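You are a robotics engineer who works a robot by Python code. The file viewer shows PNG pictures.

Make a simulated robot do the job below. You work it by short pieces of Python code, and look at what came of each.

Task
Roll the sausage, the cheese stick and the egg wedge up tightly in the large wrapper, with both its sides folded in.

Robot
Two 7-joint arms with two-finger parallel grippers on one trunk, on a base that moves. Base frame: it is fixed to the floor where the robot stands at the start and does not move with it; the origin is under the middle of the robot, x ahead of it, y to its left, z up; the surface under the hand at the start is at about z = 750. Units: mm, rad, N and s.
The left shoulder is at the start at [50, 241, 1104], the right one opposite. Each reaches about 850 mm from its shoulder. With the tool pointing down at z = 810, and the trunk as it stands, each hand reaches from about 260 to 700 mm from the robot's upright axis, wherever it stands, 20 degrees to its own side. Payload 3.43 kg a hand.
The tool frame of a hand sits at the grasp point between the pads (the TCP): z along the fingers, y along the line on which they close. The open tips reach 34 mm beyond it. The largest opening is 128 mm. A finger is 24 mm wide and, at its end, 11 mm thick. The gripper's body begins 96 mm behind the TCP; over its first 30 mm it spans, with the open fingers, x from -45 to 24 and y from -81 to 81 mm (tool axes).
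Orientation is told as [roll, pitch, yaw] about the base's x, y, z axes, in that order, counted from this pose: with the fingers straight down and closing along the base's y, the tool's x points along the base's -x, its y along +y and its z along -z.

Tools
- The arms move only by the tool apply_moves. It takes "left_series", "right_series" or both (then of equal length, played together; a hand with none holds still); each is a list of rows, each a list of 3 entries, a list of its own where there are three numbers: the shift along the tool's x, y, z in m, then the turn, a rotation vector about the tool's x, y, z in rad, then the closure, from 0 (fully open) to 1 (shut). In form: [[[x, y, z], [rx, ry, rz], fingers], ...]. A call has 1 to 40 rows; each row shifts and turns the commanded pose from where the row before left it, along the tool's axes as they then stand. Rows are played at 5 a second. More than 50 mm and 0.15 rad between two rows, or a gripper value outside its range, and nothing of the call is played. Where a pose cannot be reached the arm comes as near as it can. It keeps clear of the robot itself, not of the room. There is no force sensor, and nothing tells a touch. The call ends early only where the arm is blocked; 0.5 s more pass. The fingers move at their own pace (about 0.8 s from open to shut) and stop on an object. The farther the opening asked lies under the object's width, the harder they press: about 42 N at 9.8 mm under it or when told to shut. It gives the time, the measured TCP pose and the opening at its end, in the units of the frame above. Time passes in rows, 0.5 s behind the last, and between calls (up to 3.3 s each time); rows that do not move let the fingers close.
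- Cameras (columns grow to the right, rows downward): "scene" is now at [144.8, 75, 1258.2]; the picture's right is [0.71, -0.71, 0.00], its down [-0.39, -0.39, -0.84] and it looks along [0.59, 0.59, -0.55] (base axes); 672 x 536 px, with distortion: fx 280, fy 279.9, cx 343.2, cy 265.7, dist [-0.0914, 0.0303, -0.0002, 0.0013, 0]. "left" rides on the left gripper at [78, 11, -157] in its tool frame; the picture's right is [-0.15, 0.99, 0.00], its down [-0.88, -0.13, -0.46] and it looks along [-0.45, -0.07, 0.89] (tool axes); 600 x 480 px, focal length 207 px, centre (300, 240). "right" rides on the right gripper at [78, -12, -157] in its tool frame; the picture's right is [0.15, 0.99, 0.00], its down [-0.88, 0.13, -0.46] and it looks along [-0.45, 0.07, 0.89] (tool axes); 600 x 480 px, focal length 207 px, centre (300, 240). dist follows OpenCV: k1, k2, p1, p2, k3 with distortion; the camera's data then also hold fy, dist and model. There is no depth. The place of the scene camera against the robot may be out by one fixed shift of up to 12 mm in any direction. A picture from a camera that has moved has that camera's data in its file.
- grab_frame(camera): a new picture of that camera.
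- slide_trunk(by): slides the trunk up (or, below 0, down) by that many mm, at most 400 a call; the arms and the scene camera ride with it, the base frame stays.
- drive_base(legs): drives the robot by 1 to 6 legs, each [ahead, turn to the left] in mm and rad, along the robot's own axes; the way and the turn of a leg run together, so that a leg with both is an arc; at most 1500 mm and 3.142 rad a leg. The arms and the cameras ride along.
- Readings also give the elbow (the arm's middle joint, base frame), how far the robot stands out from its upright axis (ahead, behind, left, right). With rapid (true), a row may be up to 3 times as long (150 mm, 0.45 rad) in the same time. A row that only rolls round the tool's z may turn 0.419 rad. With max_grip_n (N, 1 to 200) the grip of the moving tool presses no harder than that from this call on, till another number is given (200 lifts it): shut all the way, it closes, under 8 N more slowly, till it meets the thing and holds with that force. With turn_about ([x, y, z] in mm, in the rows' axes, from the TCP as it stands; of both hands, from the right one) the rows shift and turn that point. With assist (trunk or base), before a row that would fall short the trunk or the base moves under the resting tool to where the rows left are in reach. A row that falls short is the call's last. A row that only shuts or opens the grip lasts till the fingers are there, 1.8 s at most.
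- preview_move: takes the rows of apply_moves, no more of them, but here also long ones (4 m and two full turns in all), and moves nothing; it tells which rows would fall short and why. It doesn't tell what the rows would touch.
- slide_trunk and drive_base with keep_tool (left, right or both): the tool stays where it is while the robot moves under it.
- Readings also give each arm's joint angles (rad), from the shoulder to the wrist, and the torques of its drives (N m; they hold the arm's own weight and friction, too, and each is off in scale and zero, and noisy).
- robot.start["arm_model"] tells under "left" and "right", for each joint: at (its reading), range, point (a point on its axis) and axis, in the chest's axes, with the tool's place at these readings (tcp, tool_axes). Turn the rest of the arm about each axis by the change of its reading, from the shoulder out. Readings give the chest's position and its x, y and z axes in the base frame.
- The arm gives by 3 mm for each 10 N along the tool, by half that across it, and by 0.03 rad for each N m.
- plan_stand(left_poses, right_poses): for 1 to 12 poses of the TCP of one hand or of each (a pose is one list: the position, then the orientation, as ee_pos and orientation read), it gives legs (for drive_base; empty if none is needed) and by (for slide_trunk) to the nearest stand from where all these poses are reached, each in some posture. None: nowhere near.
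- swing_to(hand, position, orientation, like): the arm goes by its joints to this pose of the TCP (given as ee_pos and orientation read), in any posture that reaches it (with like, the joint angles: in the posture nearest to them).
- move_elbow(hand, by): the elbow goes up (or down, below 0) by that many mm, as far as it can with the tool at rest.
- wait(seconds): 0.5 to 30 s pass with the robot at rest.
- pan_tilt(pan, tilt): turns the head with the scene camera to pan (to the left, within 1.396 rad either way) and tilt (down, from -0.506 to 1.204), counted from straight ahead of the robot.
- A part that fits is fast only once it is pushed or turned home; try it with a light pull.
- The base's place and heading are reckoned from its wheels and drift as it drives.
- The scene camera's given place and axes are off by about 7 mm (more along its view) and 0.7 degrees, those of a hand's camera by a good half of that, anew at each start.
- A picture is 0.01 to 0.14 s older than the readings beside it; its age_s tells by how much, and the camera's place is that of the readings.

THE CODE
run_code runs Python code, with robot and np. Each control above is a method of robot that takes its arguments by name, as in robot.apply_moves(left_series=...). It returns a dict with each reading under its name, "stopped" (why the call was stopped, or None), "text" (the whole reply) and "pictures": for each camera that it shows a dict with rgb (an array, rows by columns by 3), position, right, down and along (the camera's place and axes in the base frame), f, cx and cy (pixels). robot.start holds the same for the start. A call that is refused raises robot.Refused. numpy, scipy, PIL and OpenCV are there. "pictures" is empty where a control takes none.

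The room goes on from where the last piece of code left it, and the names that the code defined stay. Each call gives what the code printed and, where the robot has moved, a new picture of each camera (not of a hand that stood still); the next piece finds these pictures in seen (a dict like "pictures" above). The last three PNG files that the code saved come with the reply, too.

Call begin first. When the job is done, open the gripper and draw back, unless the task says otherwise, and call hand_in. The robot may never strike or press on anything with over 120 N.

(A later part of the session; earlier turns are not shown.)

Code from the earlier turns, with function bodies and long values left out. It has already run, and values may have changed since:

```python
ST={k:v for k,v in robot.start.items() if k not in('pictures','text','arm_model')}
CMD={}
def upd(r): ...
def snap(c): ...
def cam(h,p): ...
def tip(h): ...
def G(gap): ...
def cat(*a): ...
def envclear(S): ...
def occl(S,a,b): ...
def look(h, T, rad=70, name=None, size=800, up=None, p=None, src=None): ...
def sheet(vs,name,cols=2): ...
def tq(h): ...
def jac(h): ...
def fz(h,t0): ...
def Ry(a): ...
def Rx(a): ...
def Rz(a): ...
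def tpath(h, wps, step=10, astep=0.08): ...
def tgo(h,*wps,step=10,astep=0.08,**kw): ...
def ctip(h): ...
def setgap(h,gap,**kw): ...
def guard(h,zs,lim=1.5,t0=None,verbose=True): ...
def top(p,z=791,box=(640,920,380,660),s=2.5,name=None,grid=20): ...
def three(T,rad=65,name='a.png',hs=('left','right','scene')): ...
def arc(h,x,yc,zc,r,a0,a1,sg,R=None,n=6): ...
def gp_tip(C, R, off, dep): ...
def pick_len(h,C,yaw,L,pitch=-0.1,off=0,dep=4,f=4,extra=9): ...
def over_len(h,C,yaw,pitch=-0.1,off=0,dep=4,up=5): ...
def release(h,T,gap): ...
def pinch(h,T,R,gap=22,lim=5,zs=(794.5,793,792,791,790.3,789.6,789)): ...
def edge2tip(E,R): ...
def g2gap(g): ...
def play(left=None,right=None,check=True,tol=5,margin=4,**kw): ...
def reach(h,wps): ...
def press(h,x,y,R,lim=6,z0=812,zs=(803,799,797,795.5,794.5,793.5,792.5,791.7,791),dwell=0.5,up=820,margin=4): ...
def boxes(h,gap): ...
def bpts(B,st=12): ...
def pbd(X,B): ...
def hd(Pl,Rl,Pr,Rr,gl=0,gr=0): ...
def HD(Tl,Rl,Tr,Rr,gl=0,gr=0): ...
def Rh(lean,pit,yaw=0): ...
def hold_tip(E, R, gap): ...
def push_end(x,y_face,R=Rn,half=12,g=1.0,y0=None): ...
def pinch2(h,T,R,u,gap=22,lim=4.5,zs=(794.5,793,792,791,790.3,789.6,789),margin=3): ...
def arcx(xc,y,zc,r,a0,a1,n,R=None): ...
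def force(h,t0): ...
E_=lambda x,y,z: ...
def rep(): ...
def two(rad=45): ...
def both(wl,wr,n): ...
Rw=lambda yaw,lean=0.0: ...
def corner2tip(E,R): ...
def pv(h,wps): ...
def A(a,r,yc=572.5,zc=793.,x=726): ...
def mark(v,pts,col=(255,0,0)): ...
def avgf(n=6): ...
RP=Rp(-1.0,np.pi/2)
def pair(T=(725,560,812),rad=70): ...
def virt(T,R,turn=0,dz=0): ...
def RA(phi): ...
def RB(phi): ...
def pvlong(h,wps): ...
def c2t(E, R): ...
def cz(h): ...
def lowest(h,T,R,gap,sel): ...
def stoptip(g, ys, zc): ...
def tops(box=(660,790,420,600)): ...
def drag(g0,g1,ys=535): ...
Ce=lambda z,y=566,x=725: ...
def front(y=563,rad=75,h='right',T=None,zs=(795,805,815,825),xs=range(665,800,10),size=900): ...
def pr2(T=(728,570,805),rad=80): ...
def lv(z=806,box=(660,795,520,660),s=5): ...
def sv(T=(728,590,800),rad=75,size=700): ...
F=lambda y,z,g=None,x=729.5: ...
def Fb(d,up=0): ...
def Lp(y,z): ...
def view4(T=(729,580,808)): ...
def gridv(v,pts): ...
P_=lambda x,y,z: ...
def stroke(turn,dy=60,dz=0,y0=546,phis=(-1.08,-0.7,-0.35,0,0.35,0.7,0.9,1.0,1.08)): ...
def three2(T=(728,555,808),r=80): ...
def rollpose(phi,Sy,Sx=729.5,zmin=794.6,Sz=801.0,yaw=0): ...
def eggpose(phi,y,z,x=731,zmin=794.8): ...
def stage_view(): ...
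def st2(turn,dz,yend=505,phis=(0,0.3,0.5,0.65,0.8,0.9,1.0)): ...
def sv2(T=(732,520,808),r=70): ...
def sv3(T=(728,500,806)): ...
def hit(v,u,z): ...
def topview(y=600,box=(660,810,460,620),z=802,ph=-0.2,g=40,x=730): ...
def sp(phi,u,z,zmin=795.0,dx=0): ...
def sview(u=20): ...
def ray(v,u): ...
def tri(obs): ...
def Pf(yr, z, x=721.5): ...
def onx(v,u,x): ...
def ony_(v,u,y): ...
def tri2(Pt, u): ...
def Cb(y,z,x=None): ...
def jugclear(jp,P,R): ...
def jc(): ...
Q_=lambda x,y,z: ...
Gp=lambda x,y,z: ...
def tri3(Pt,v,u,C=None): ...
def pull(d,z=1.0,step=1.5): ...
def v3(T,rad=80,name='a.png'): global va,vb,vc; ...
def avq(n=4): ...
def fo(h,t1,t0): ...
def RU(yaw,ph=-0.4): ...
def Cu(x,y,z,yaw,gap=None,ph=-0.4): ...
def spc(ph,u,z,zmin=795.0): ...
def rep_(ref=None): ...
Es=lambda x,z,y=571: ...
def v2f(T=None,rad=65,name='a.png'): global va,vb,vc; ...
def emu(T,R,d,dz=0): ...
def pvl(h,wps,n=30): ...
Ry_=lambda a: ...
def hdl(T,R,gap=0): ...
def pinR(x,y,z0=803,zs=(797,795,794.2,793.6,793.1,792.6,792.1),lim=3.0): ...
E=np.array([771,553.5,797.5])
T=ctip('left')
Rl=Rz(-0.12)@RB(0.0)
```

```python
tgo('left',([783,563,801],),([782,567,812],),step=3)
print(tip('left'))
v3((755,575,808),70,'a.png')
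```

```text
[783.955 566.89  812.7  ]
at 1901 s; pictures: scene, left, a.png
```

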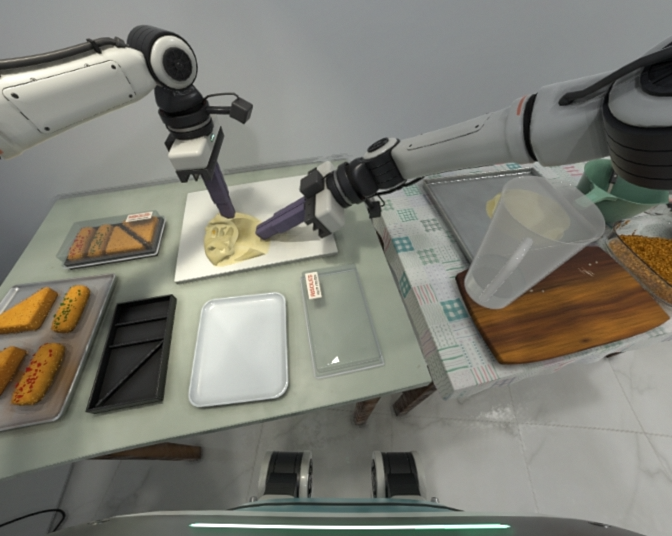

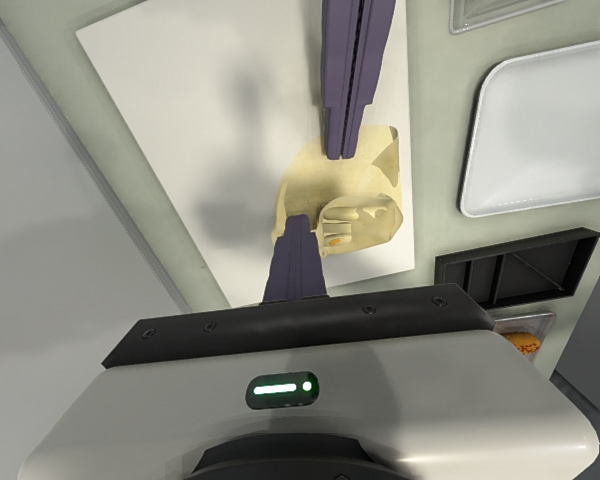

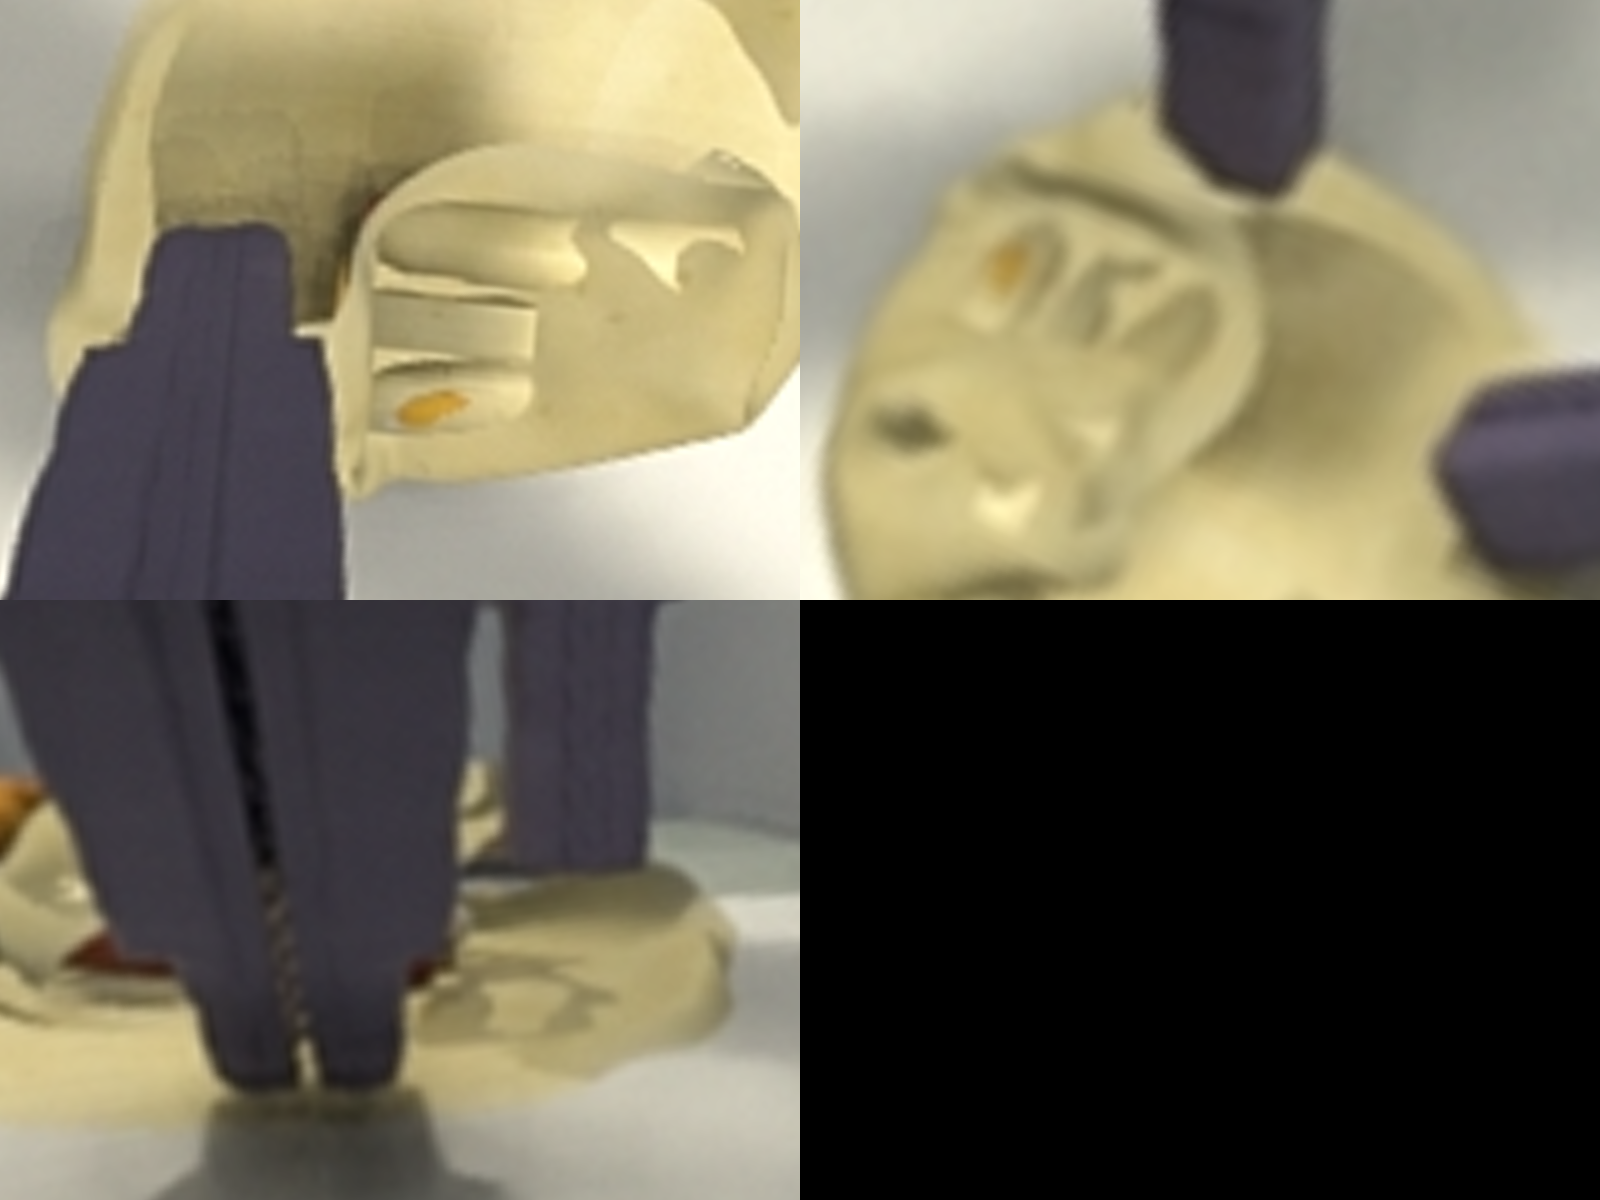

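```python
tgo('left',([770,570,812],),([757,578,812],),step=3)
print(tip('left'))
v3((745,585,808),70,'a.png')
```

```text
[759.423 579.682 812.9  ]
at 1903 s; pictures: scene, left, a.png
```

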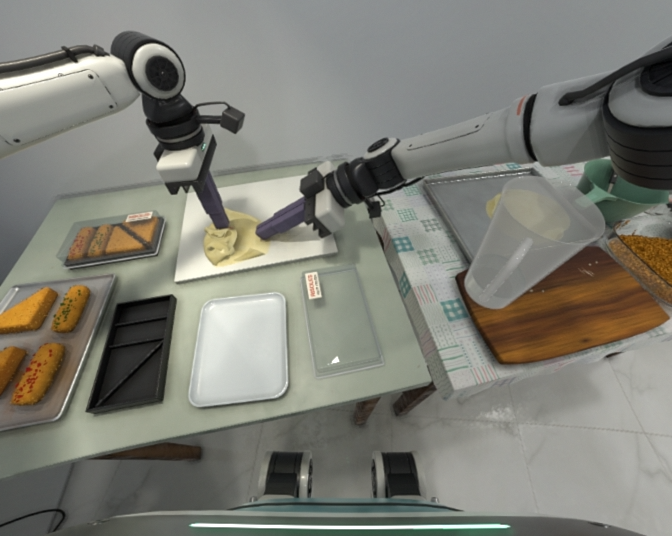

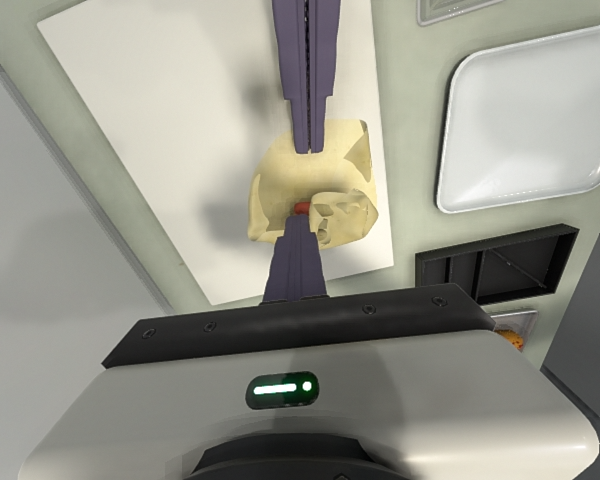

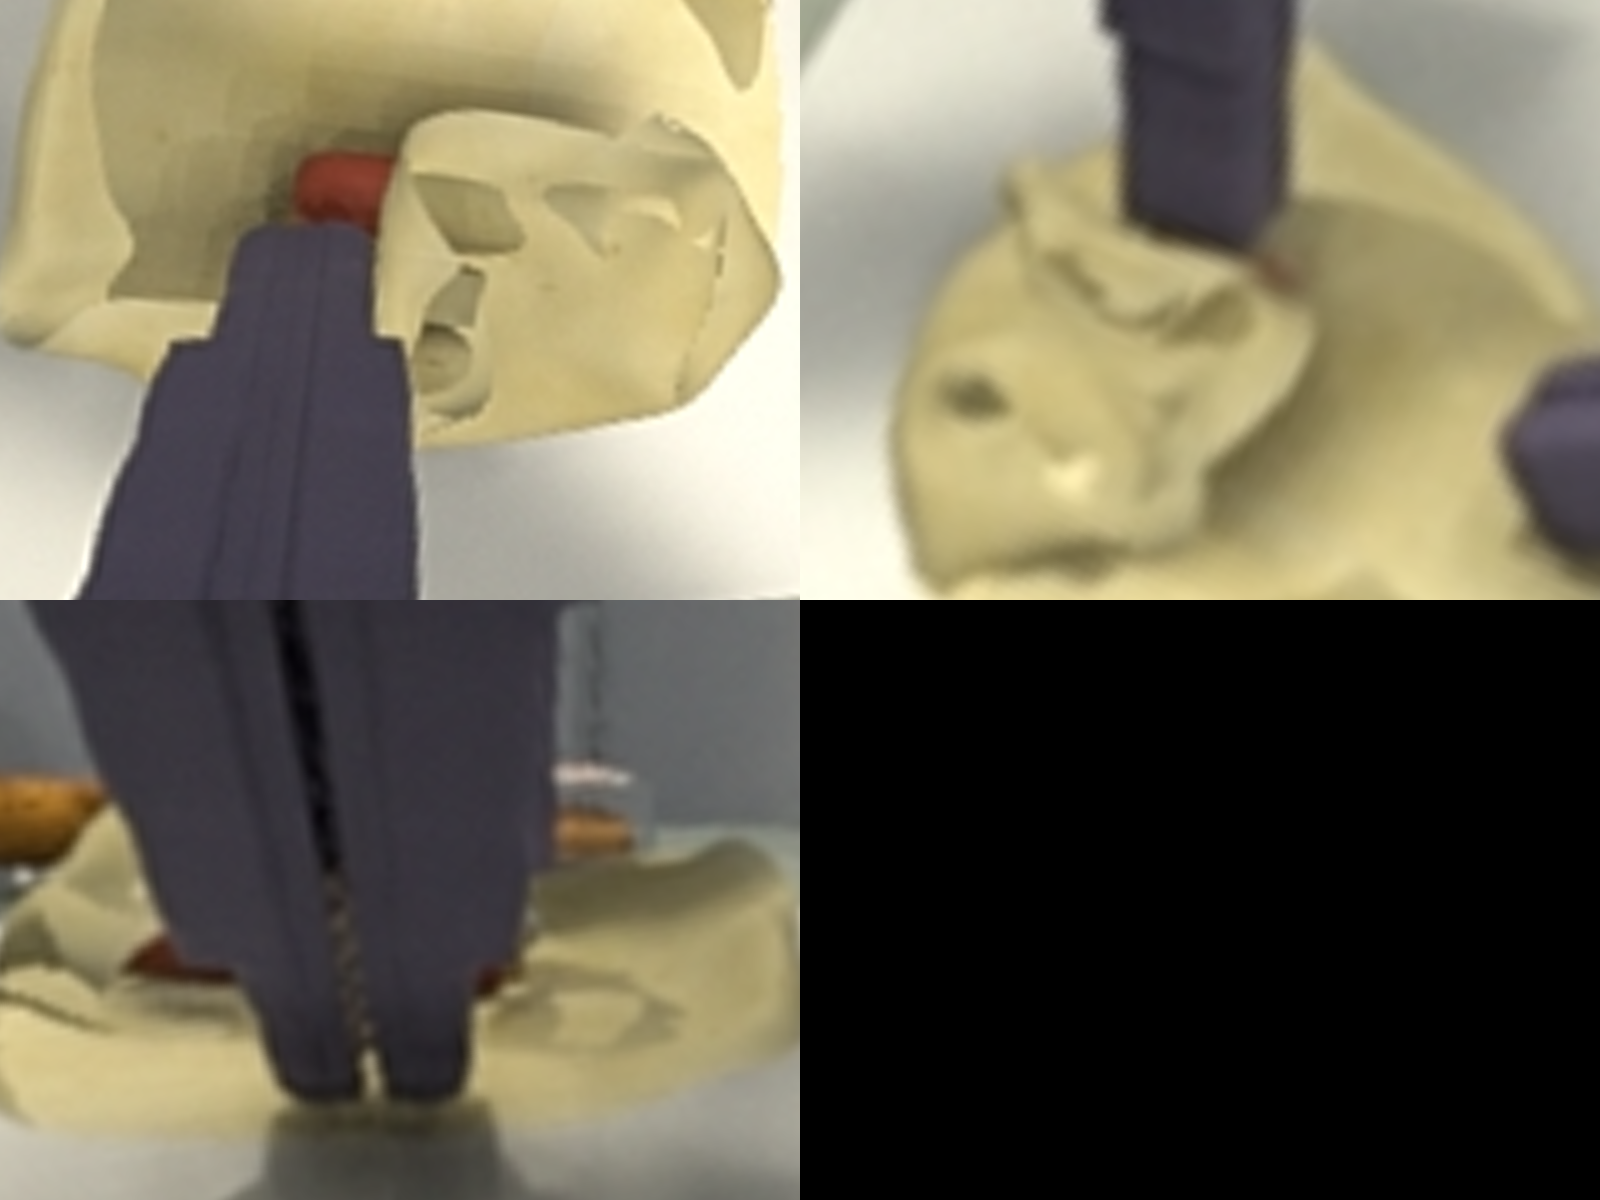

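```python
tgo('left',([746,584,812],),([740,596,813],),step=3)
print(tip('left'))
v3((740,595,808),75,'a.png')
tgo('left',([738,612,814],),step=3)
v3((740,600,808),75,'b.png')
```

```text
[741.055 597.791 814.2  ]
at 1907 s; pictures: scene, left, a.png, b.png
```

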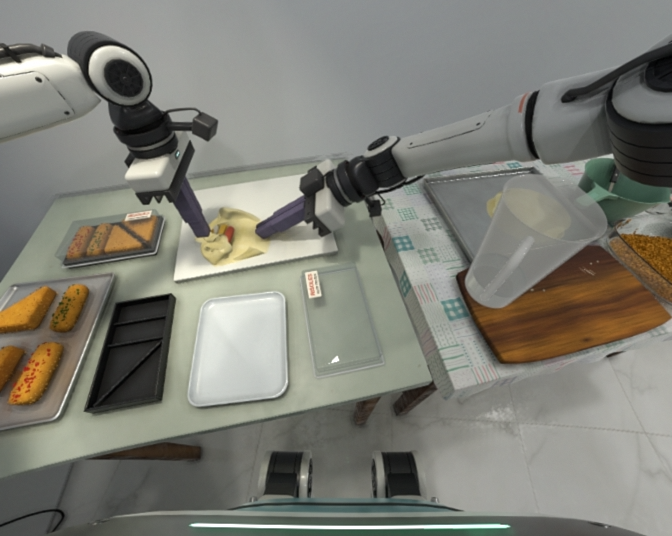

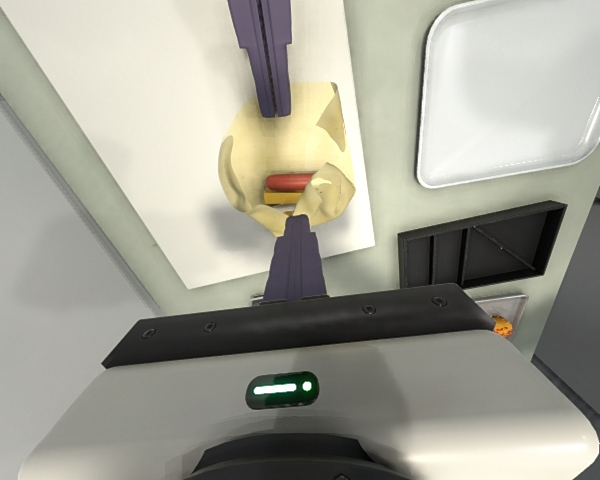

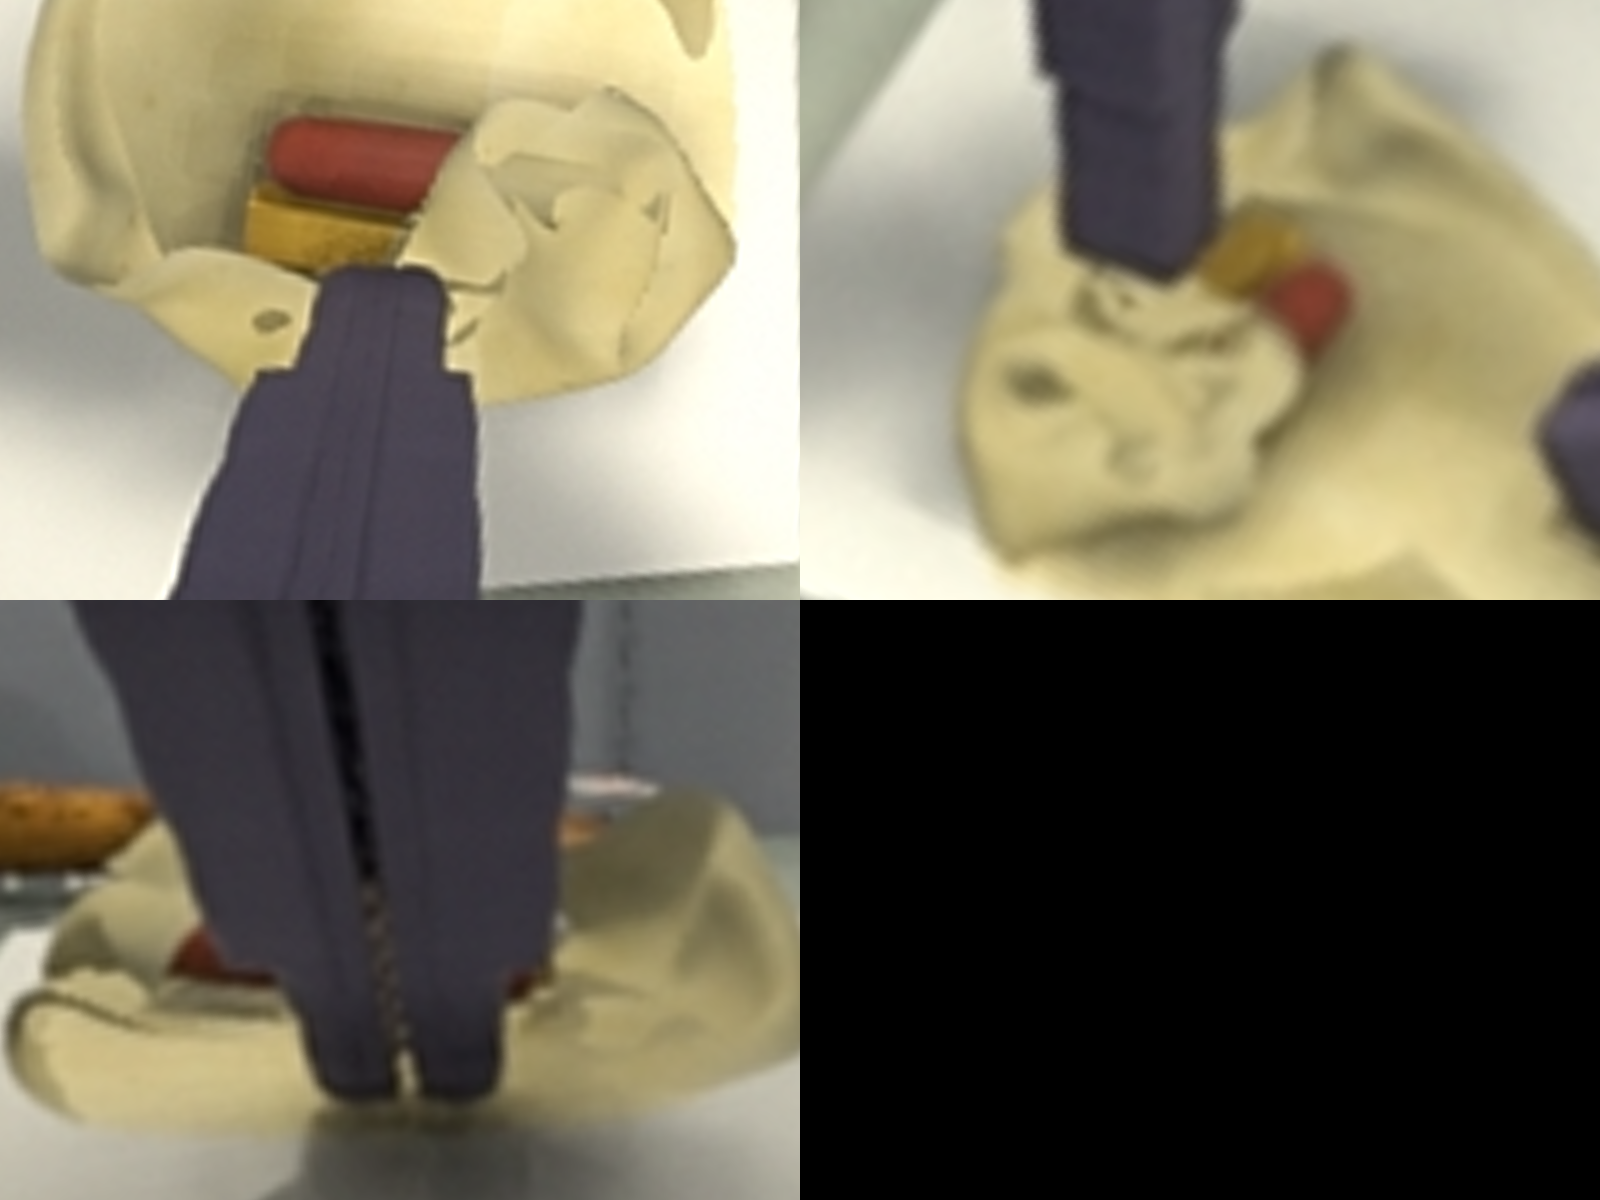

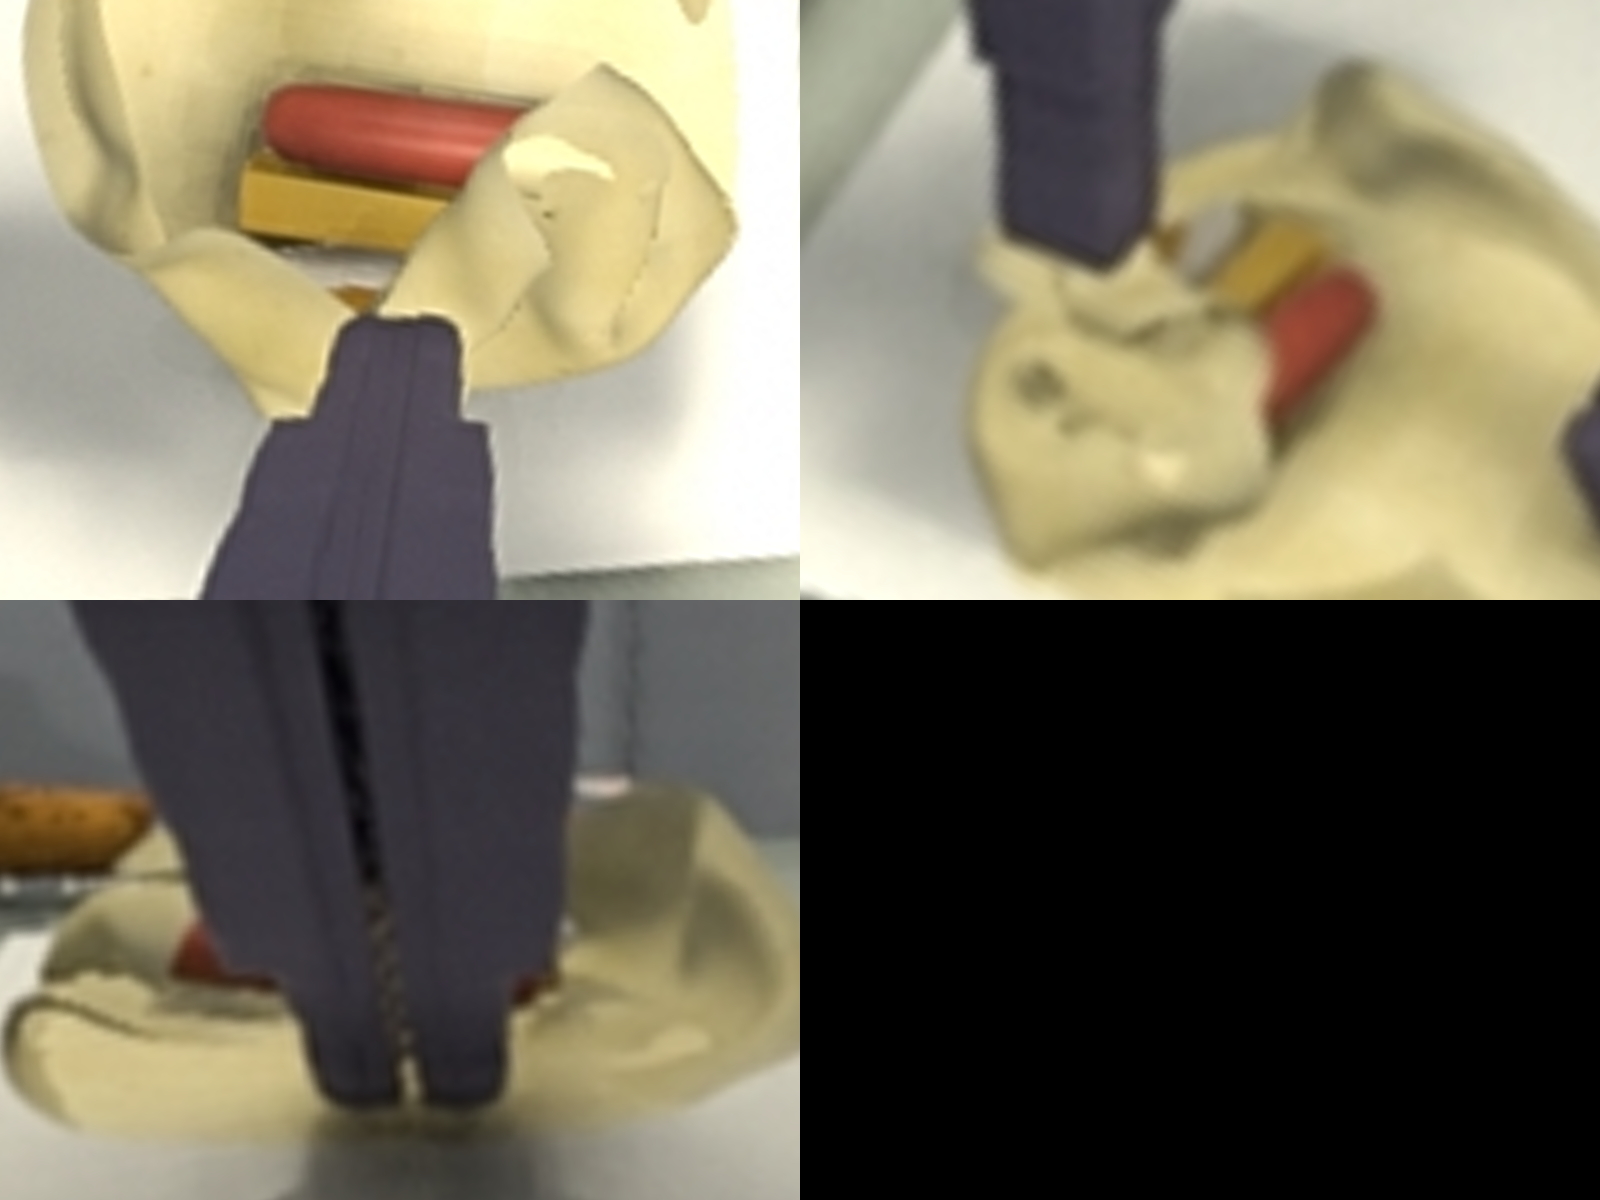

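```python
CMD.pop('right',None)
tgo('right',Q_(728,505,800),Q_(735,500,820),step=6)
upd(robot.wait(seconds=0.5))
v3((760,570,808),80,'a.png')
R2=Rz(-0.35)@RP
q2=lambda x,y,z:(corner2tip([x,y,z],R2),R2)
print(pvl('right',[q2(790,505,830),q2(826,545,832),q2(826,570,813),q2(790,578,813),q2(752,582,812)],10))
pl=cam('left',snap('left')); top(pl,815,(660,840,490,640),5.5,None,10).save('b.png')
```

```text
24 rows: right hand would fall short: row 14, 15, 16 (row 14: the arm would meet the robot's body; short by 5.0 mm and 0.0 rad; another posture of the arm reaches the last pose; w
at 1909 s; pictures: scene, right, a.png, b.png
```

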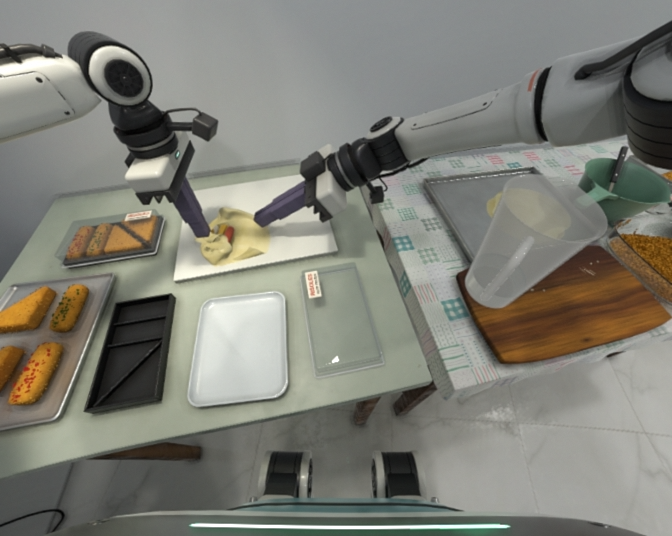

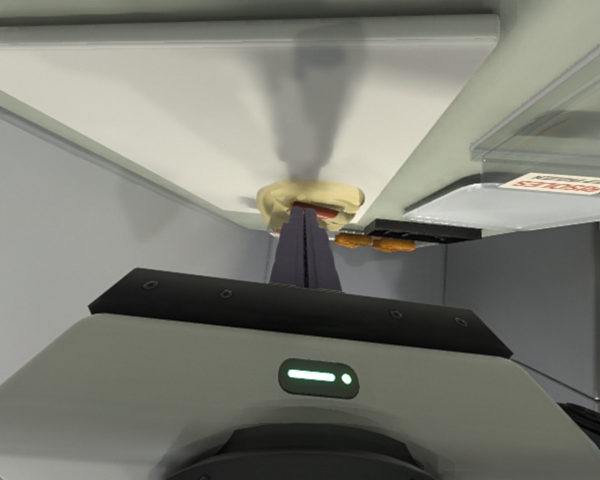

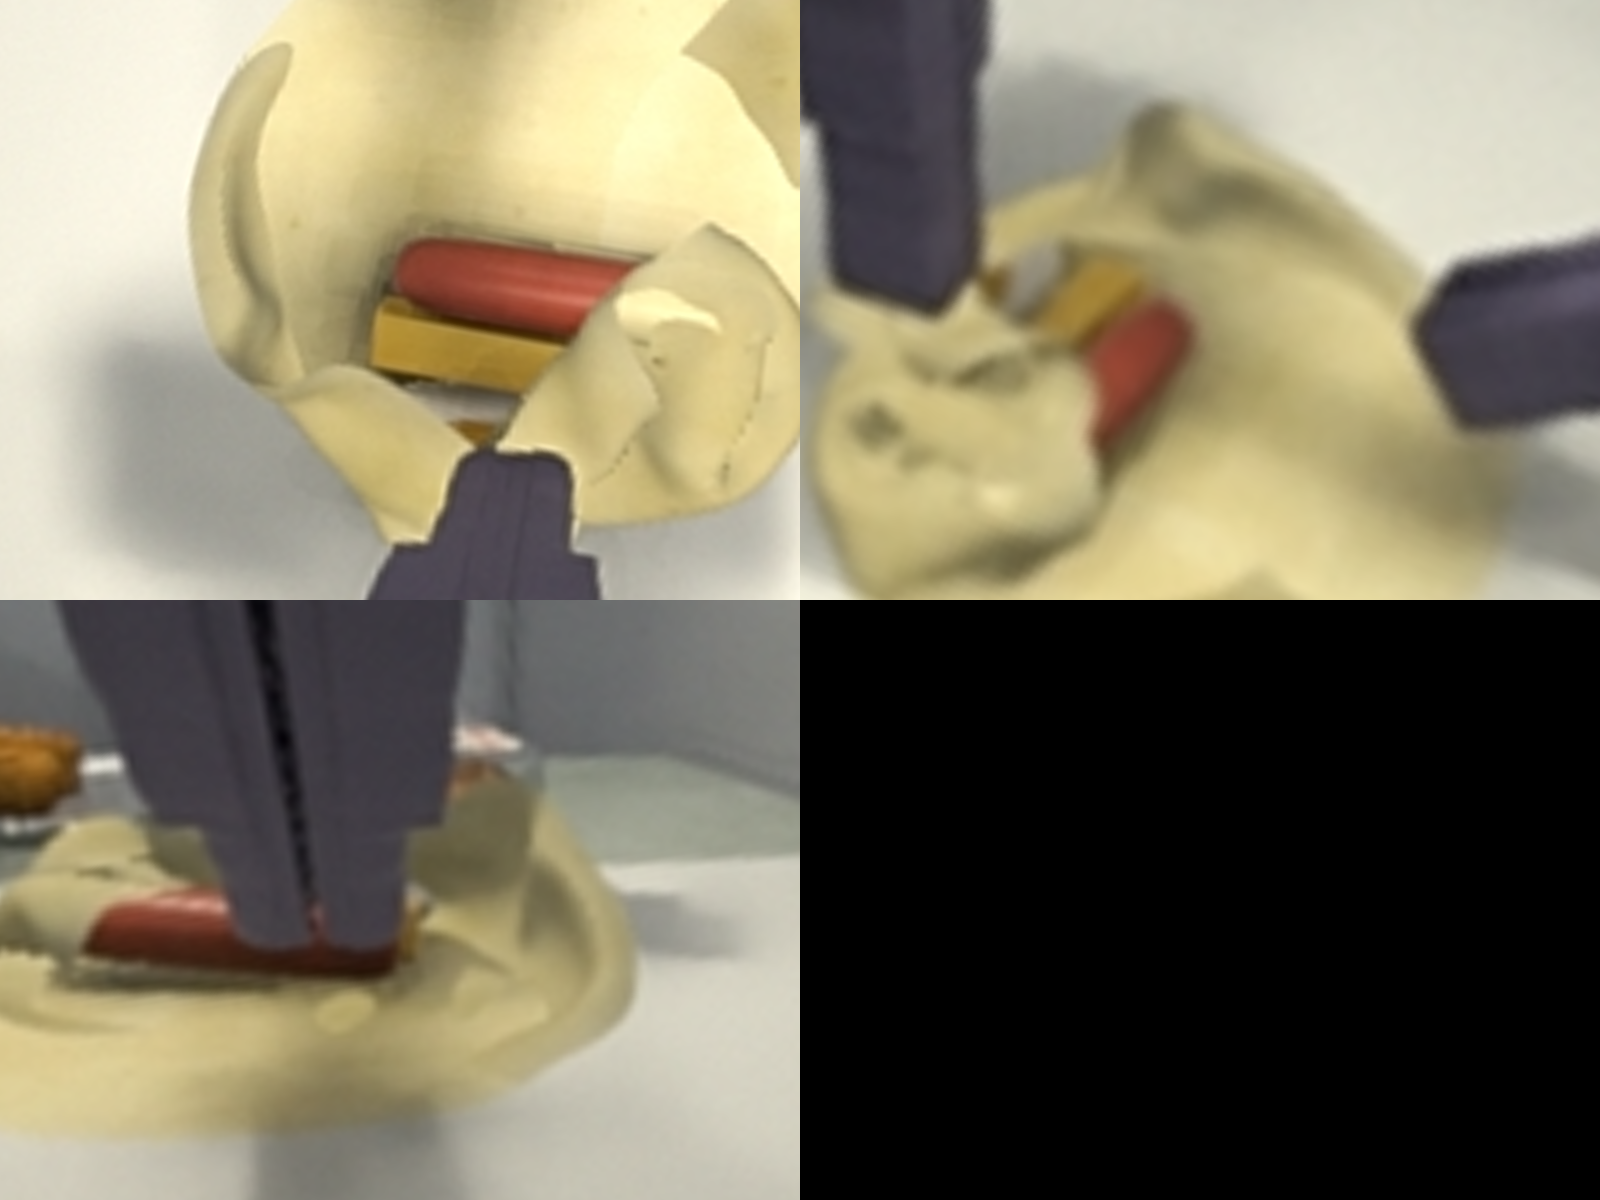

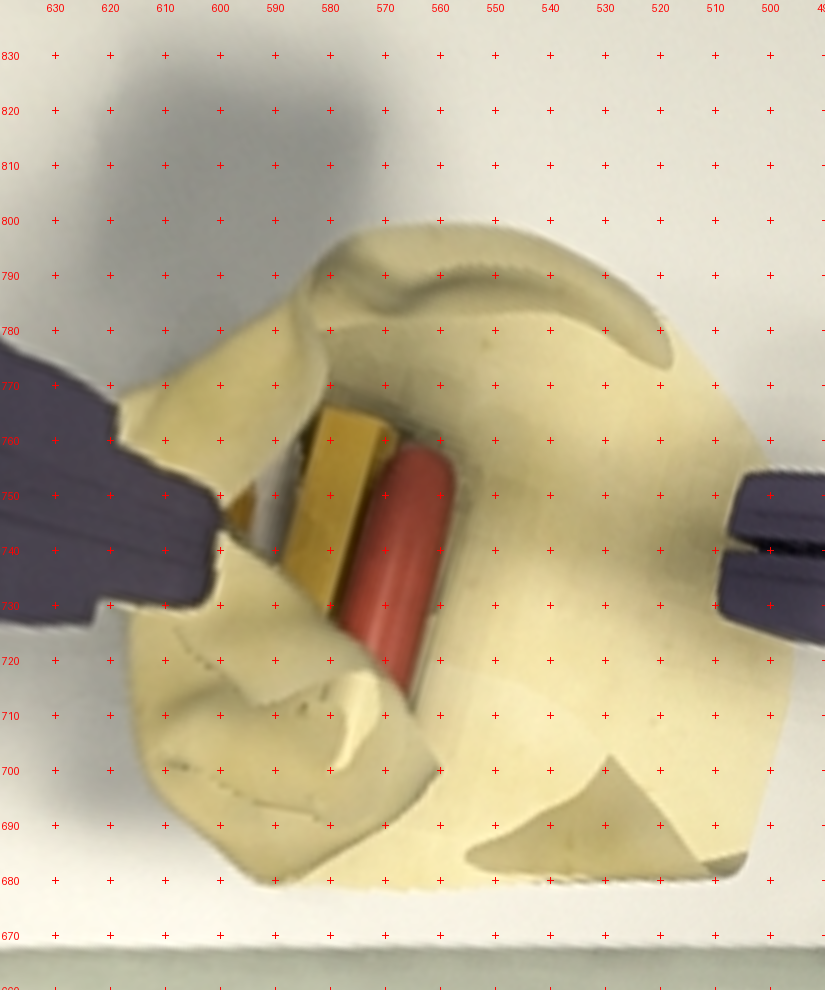

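```python
R2=Rz(-0.35)@RP
print(pvl('right',[q2(790,505,830),q2(817,540,832),q2(817,568,813),q2(790,576,813),q2(752,582,812)],10))
tgo('right',q2(785,503,832),q2(817,535,834),step=12)
tgo('right',q2(818,560,820),q2(817,568,813),step=6); print(tip('right'),jc())
tgo('right',q2(800,573,813),q2(782,577,813),step=4); print(tip('right'),jc())
v3((760,575,810),70,'a.png')
```

```text
22 rows: every row is in reach
[817.812 575.283 820.131] ((77, 167), array([ 474.,  270., 1066.]), array([743., 361., 966.]))
[782.776 583.46  820.23 ] ((81, 155), array([ 477.,  236., 1106.]), array([708., 370., 966.]))
at 1915 s; pictures: scene, right, a.png
```

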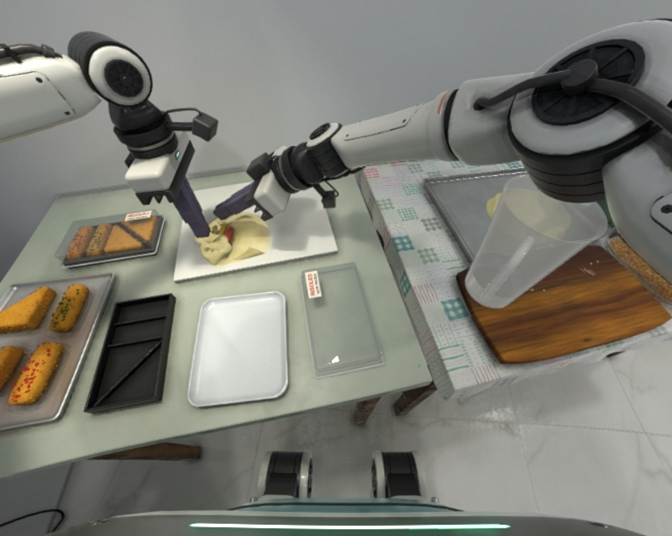

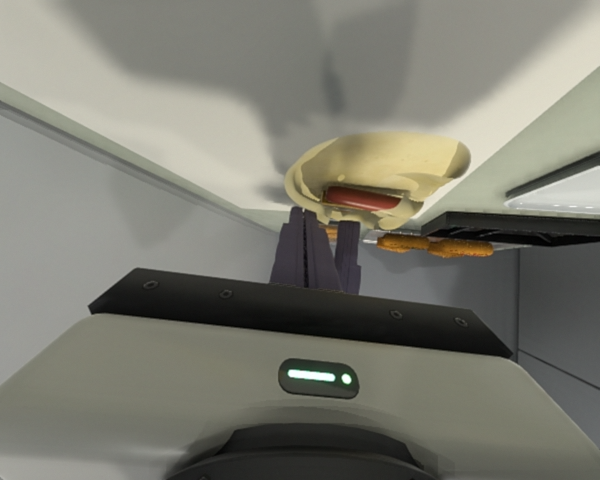

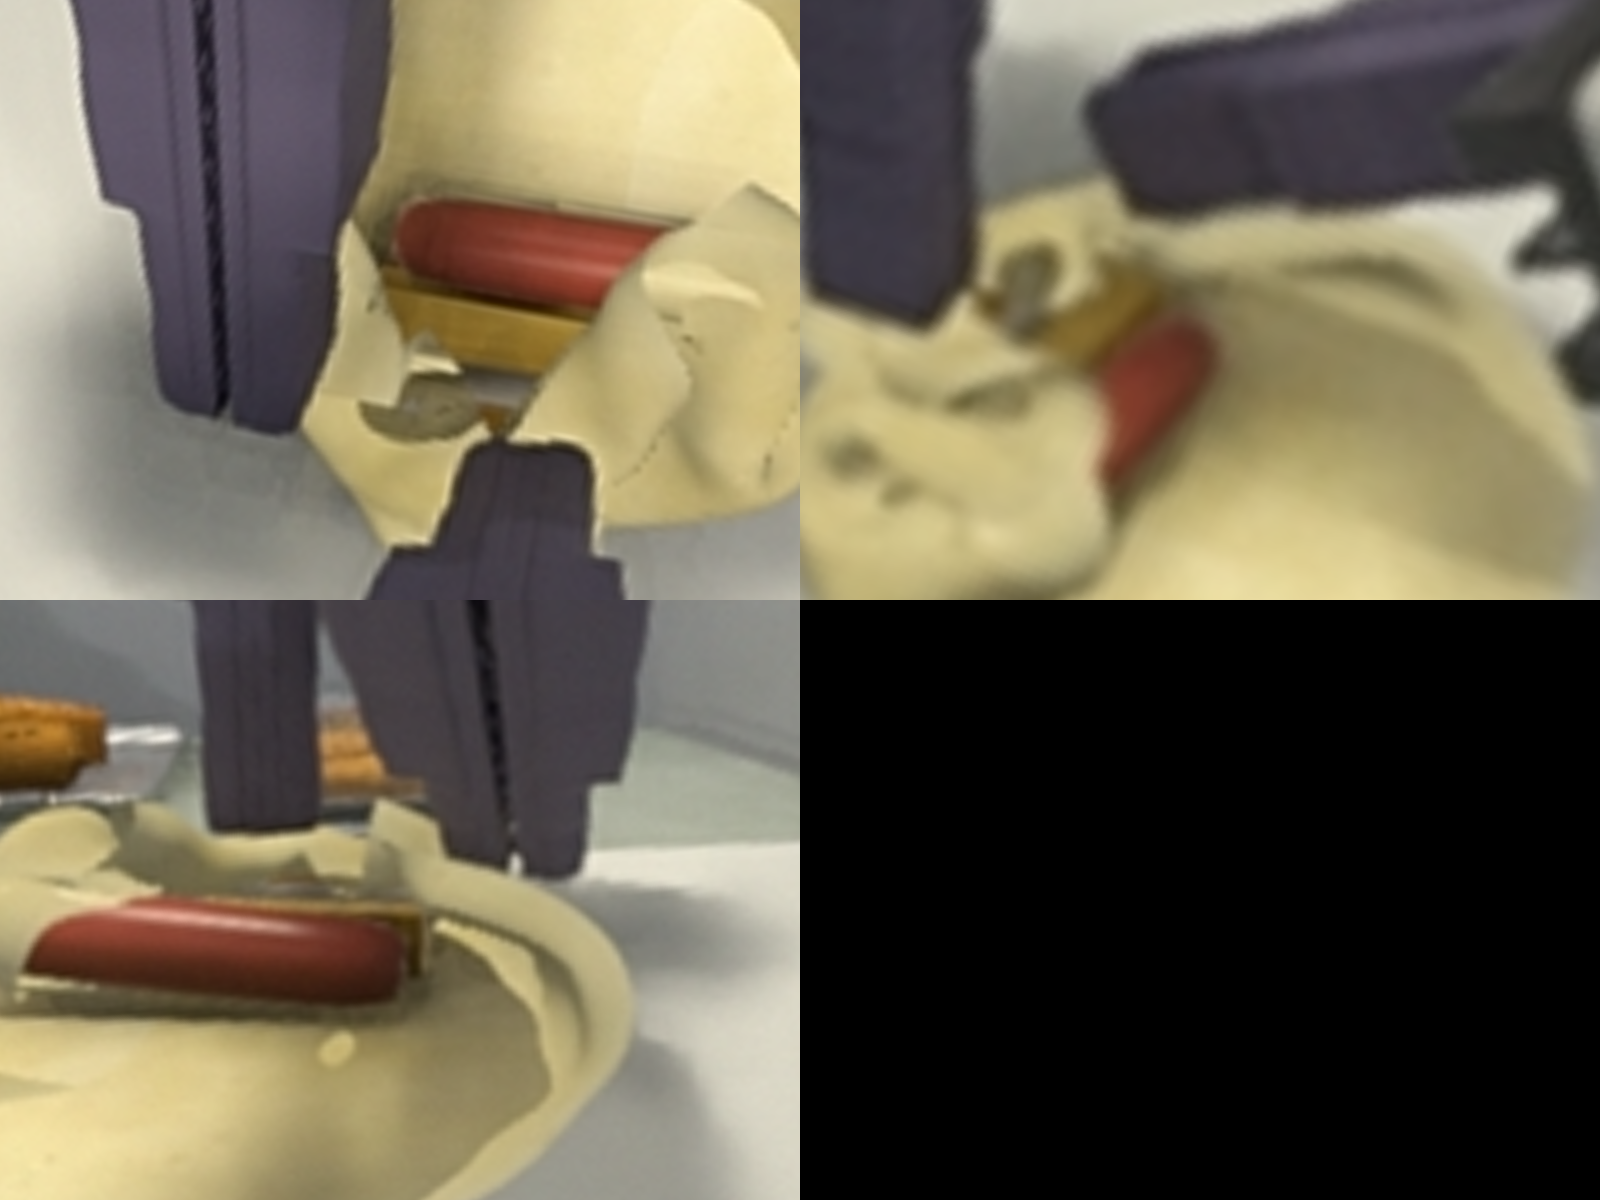

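```python
tgo('right',q2(772,578,811),q2(762,579,810),step=3); print(tip('right'),jc())
v3((755,575,810),70,'a.png')
```

```text
[764.076 586.36  816.73 ] ((77, 149), array([ 477.,  221., 1115.]), array([688., 371., 963.]))
at 1917 s; pictures: scene, right, a.png
```

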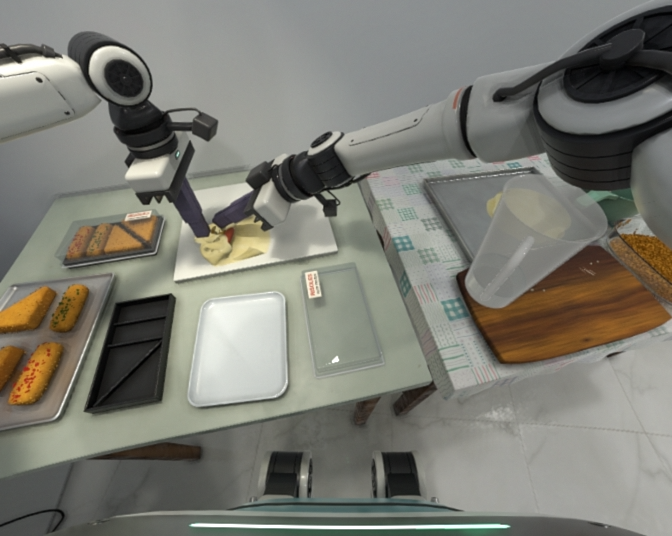

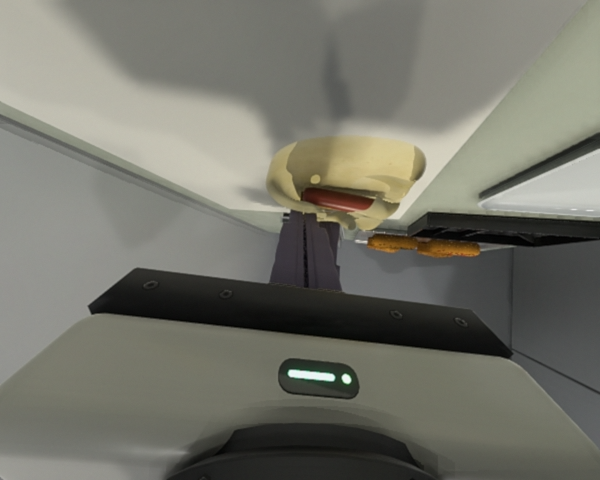

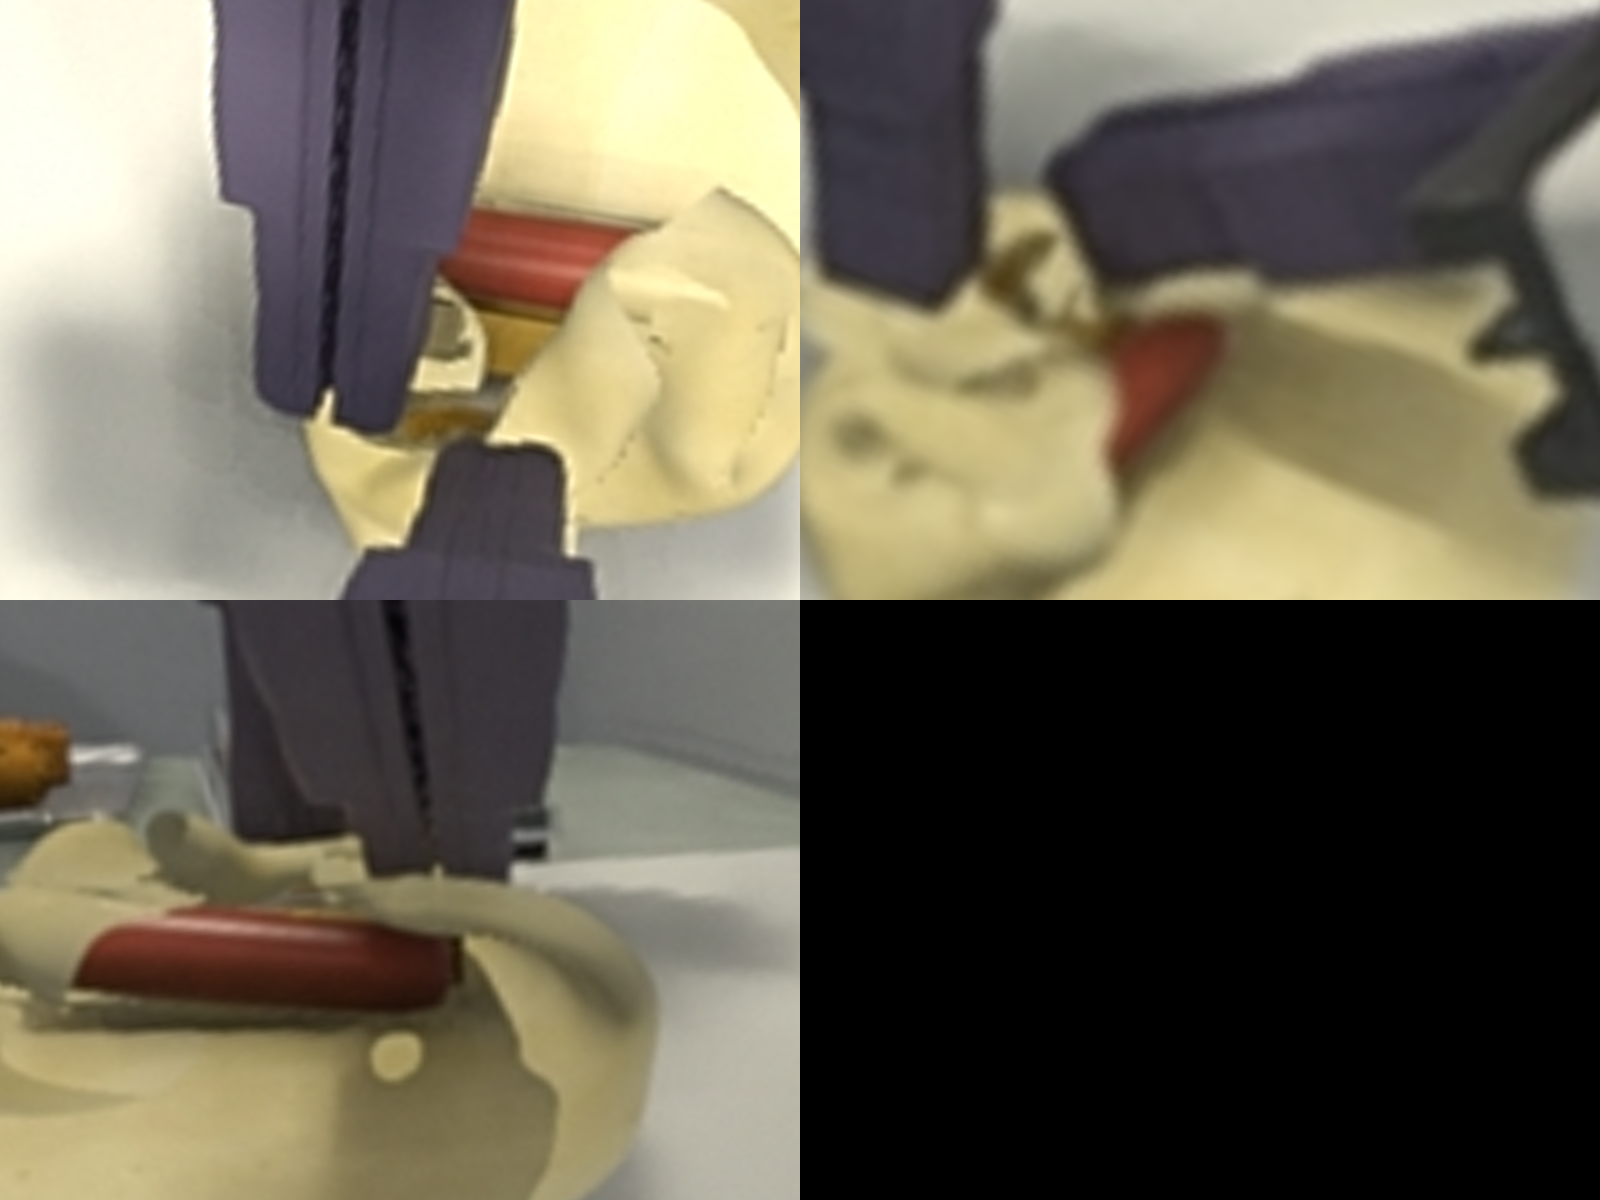

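```python
CMD.pop('left',None)
T=ctip('left'); print(T)
tgo('left',([736,610,820],),([734,611,828],),step=2)
v3((750,585,810),70,'a.png')
tgo('left',([734,614,845],),step=3)
pl=topview(645,(660,820,490,640),808)
v3((745,585,810),70,'c.png')
```

```text
[739.655 613.19  815.1  ]
[ 717.739  603.306 1058.812]
at 1922 s; pictures: scene, left, b.png, a.png, c.png
```

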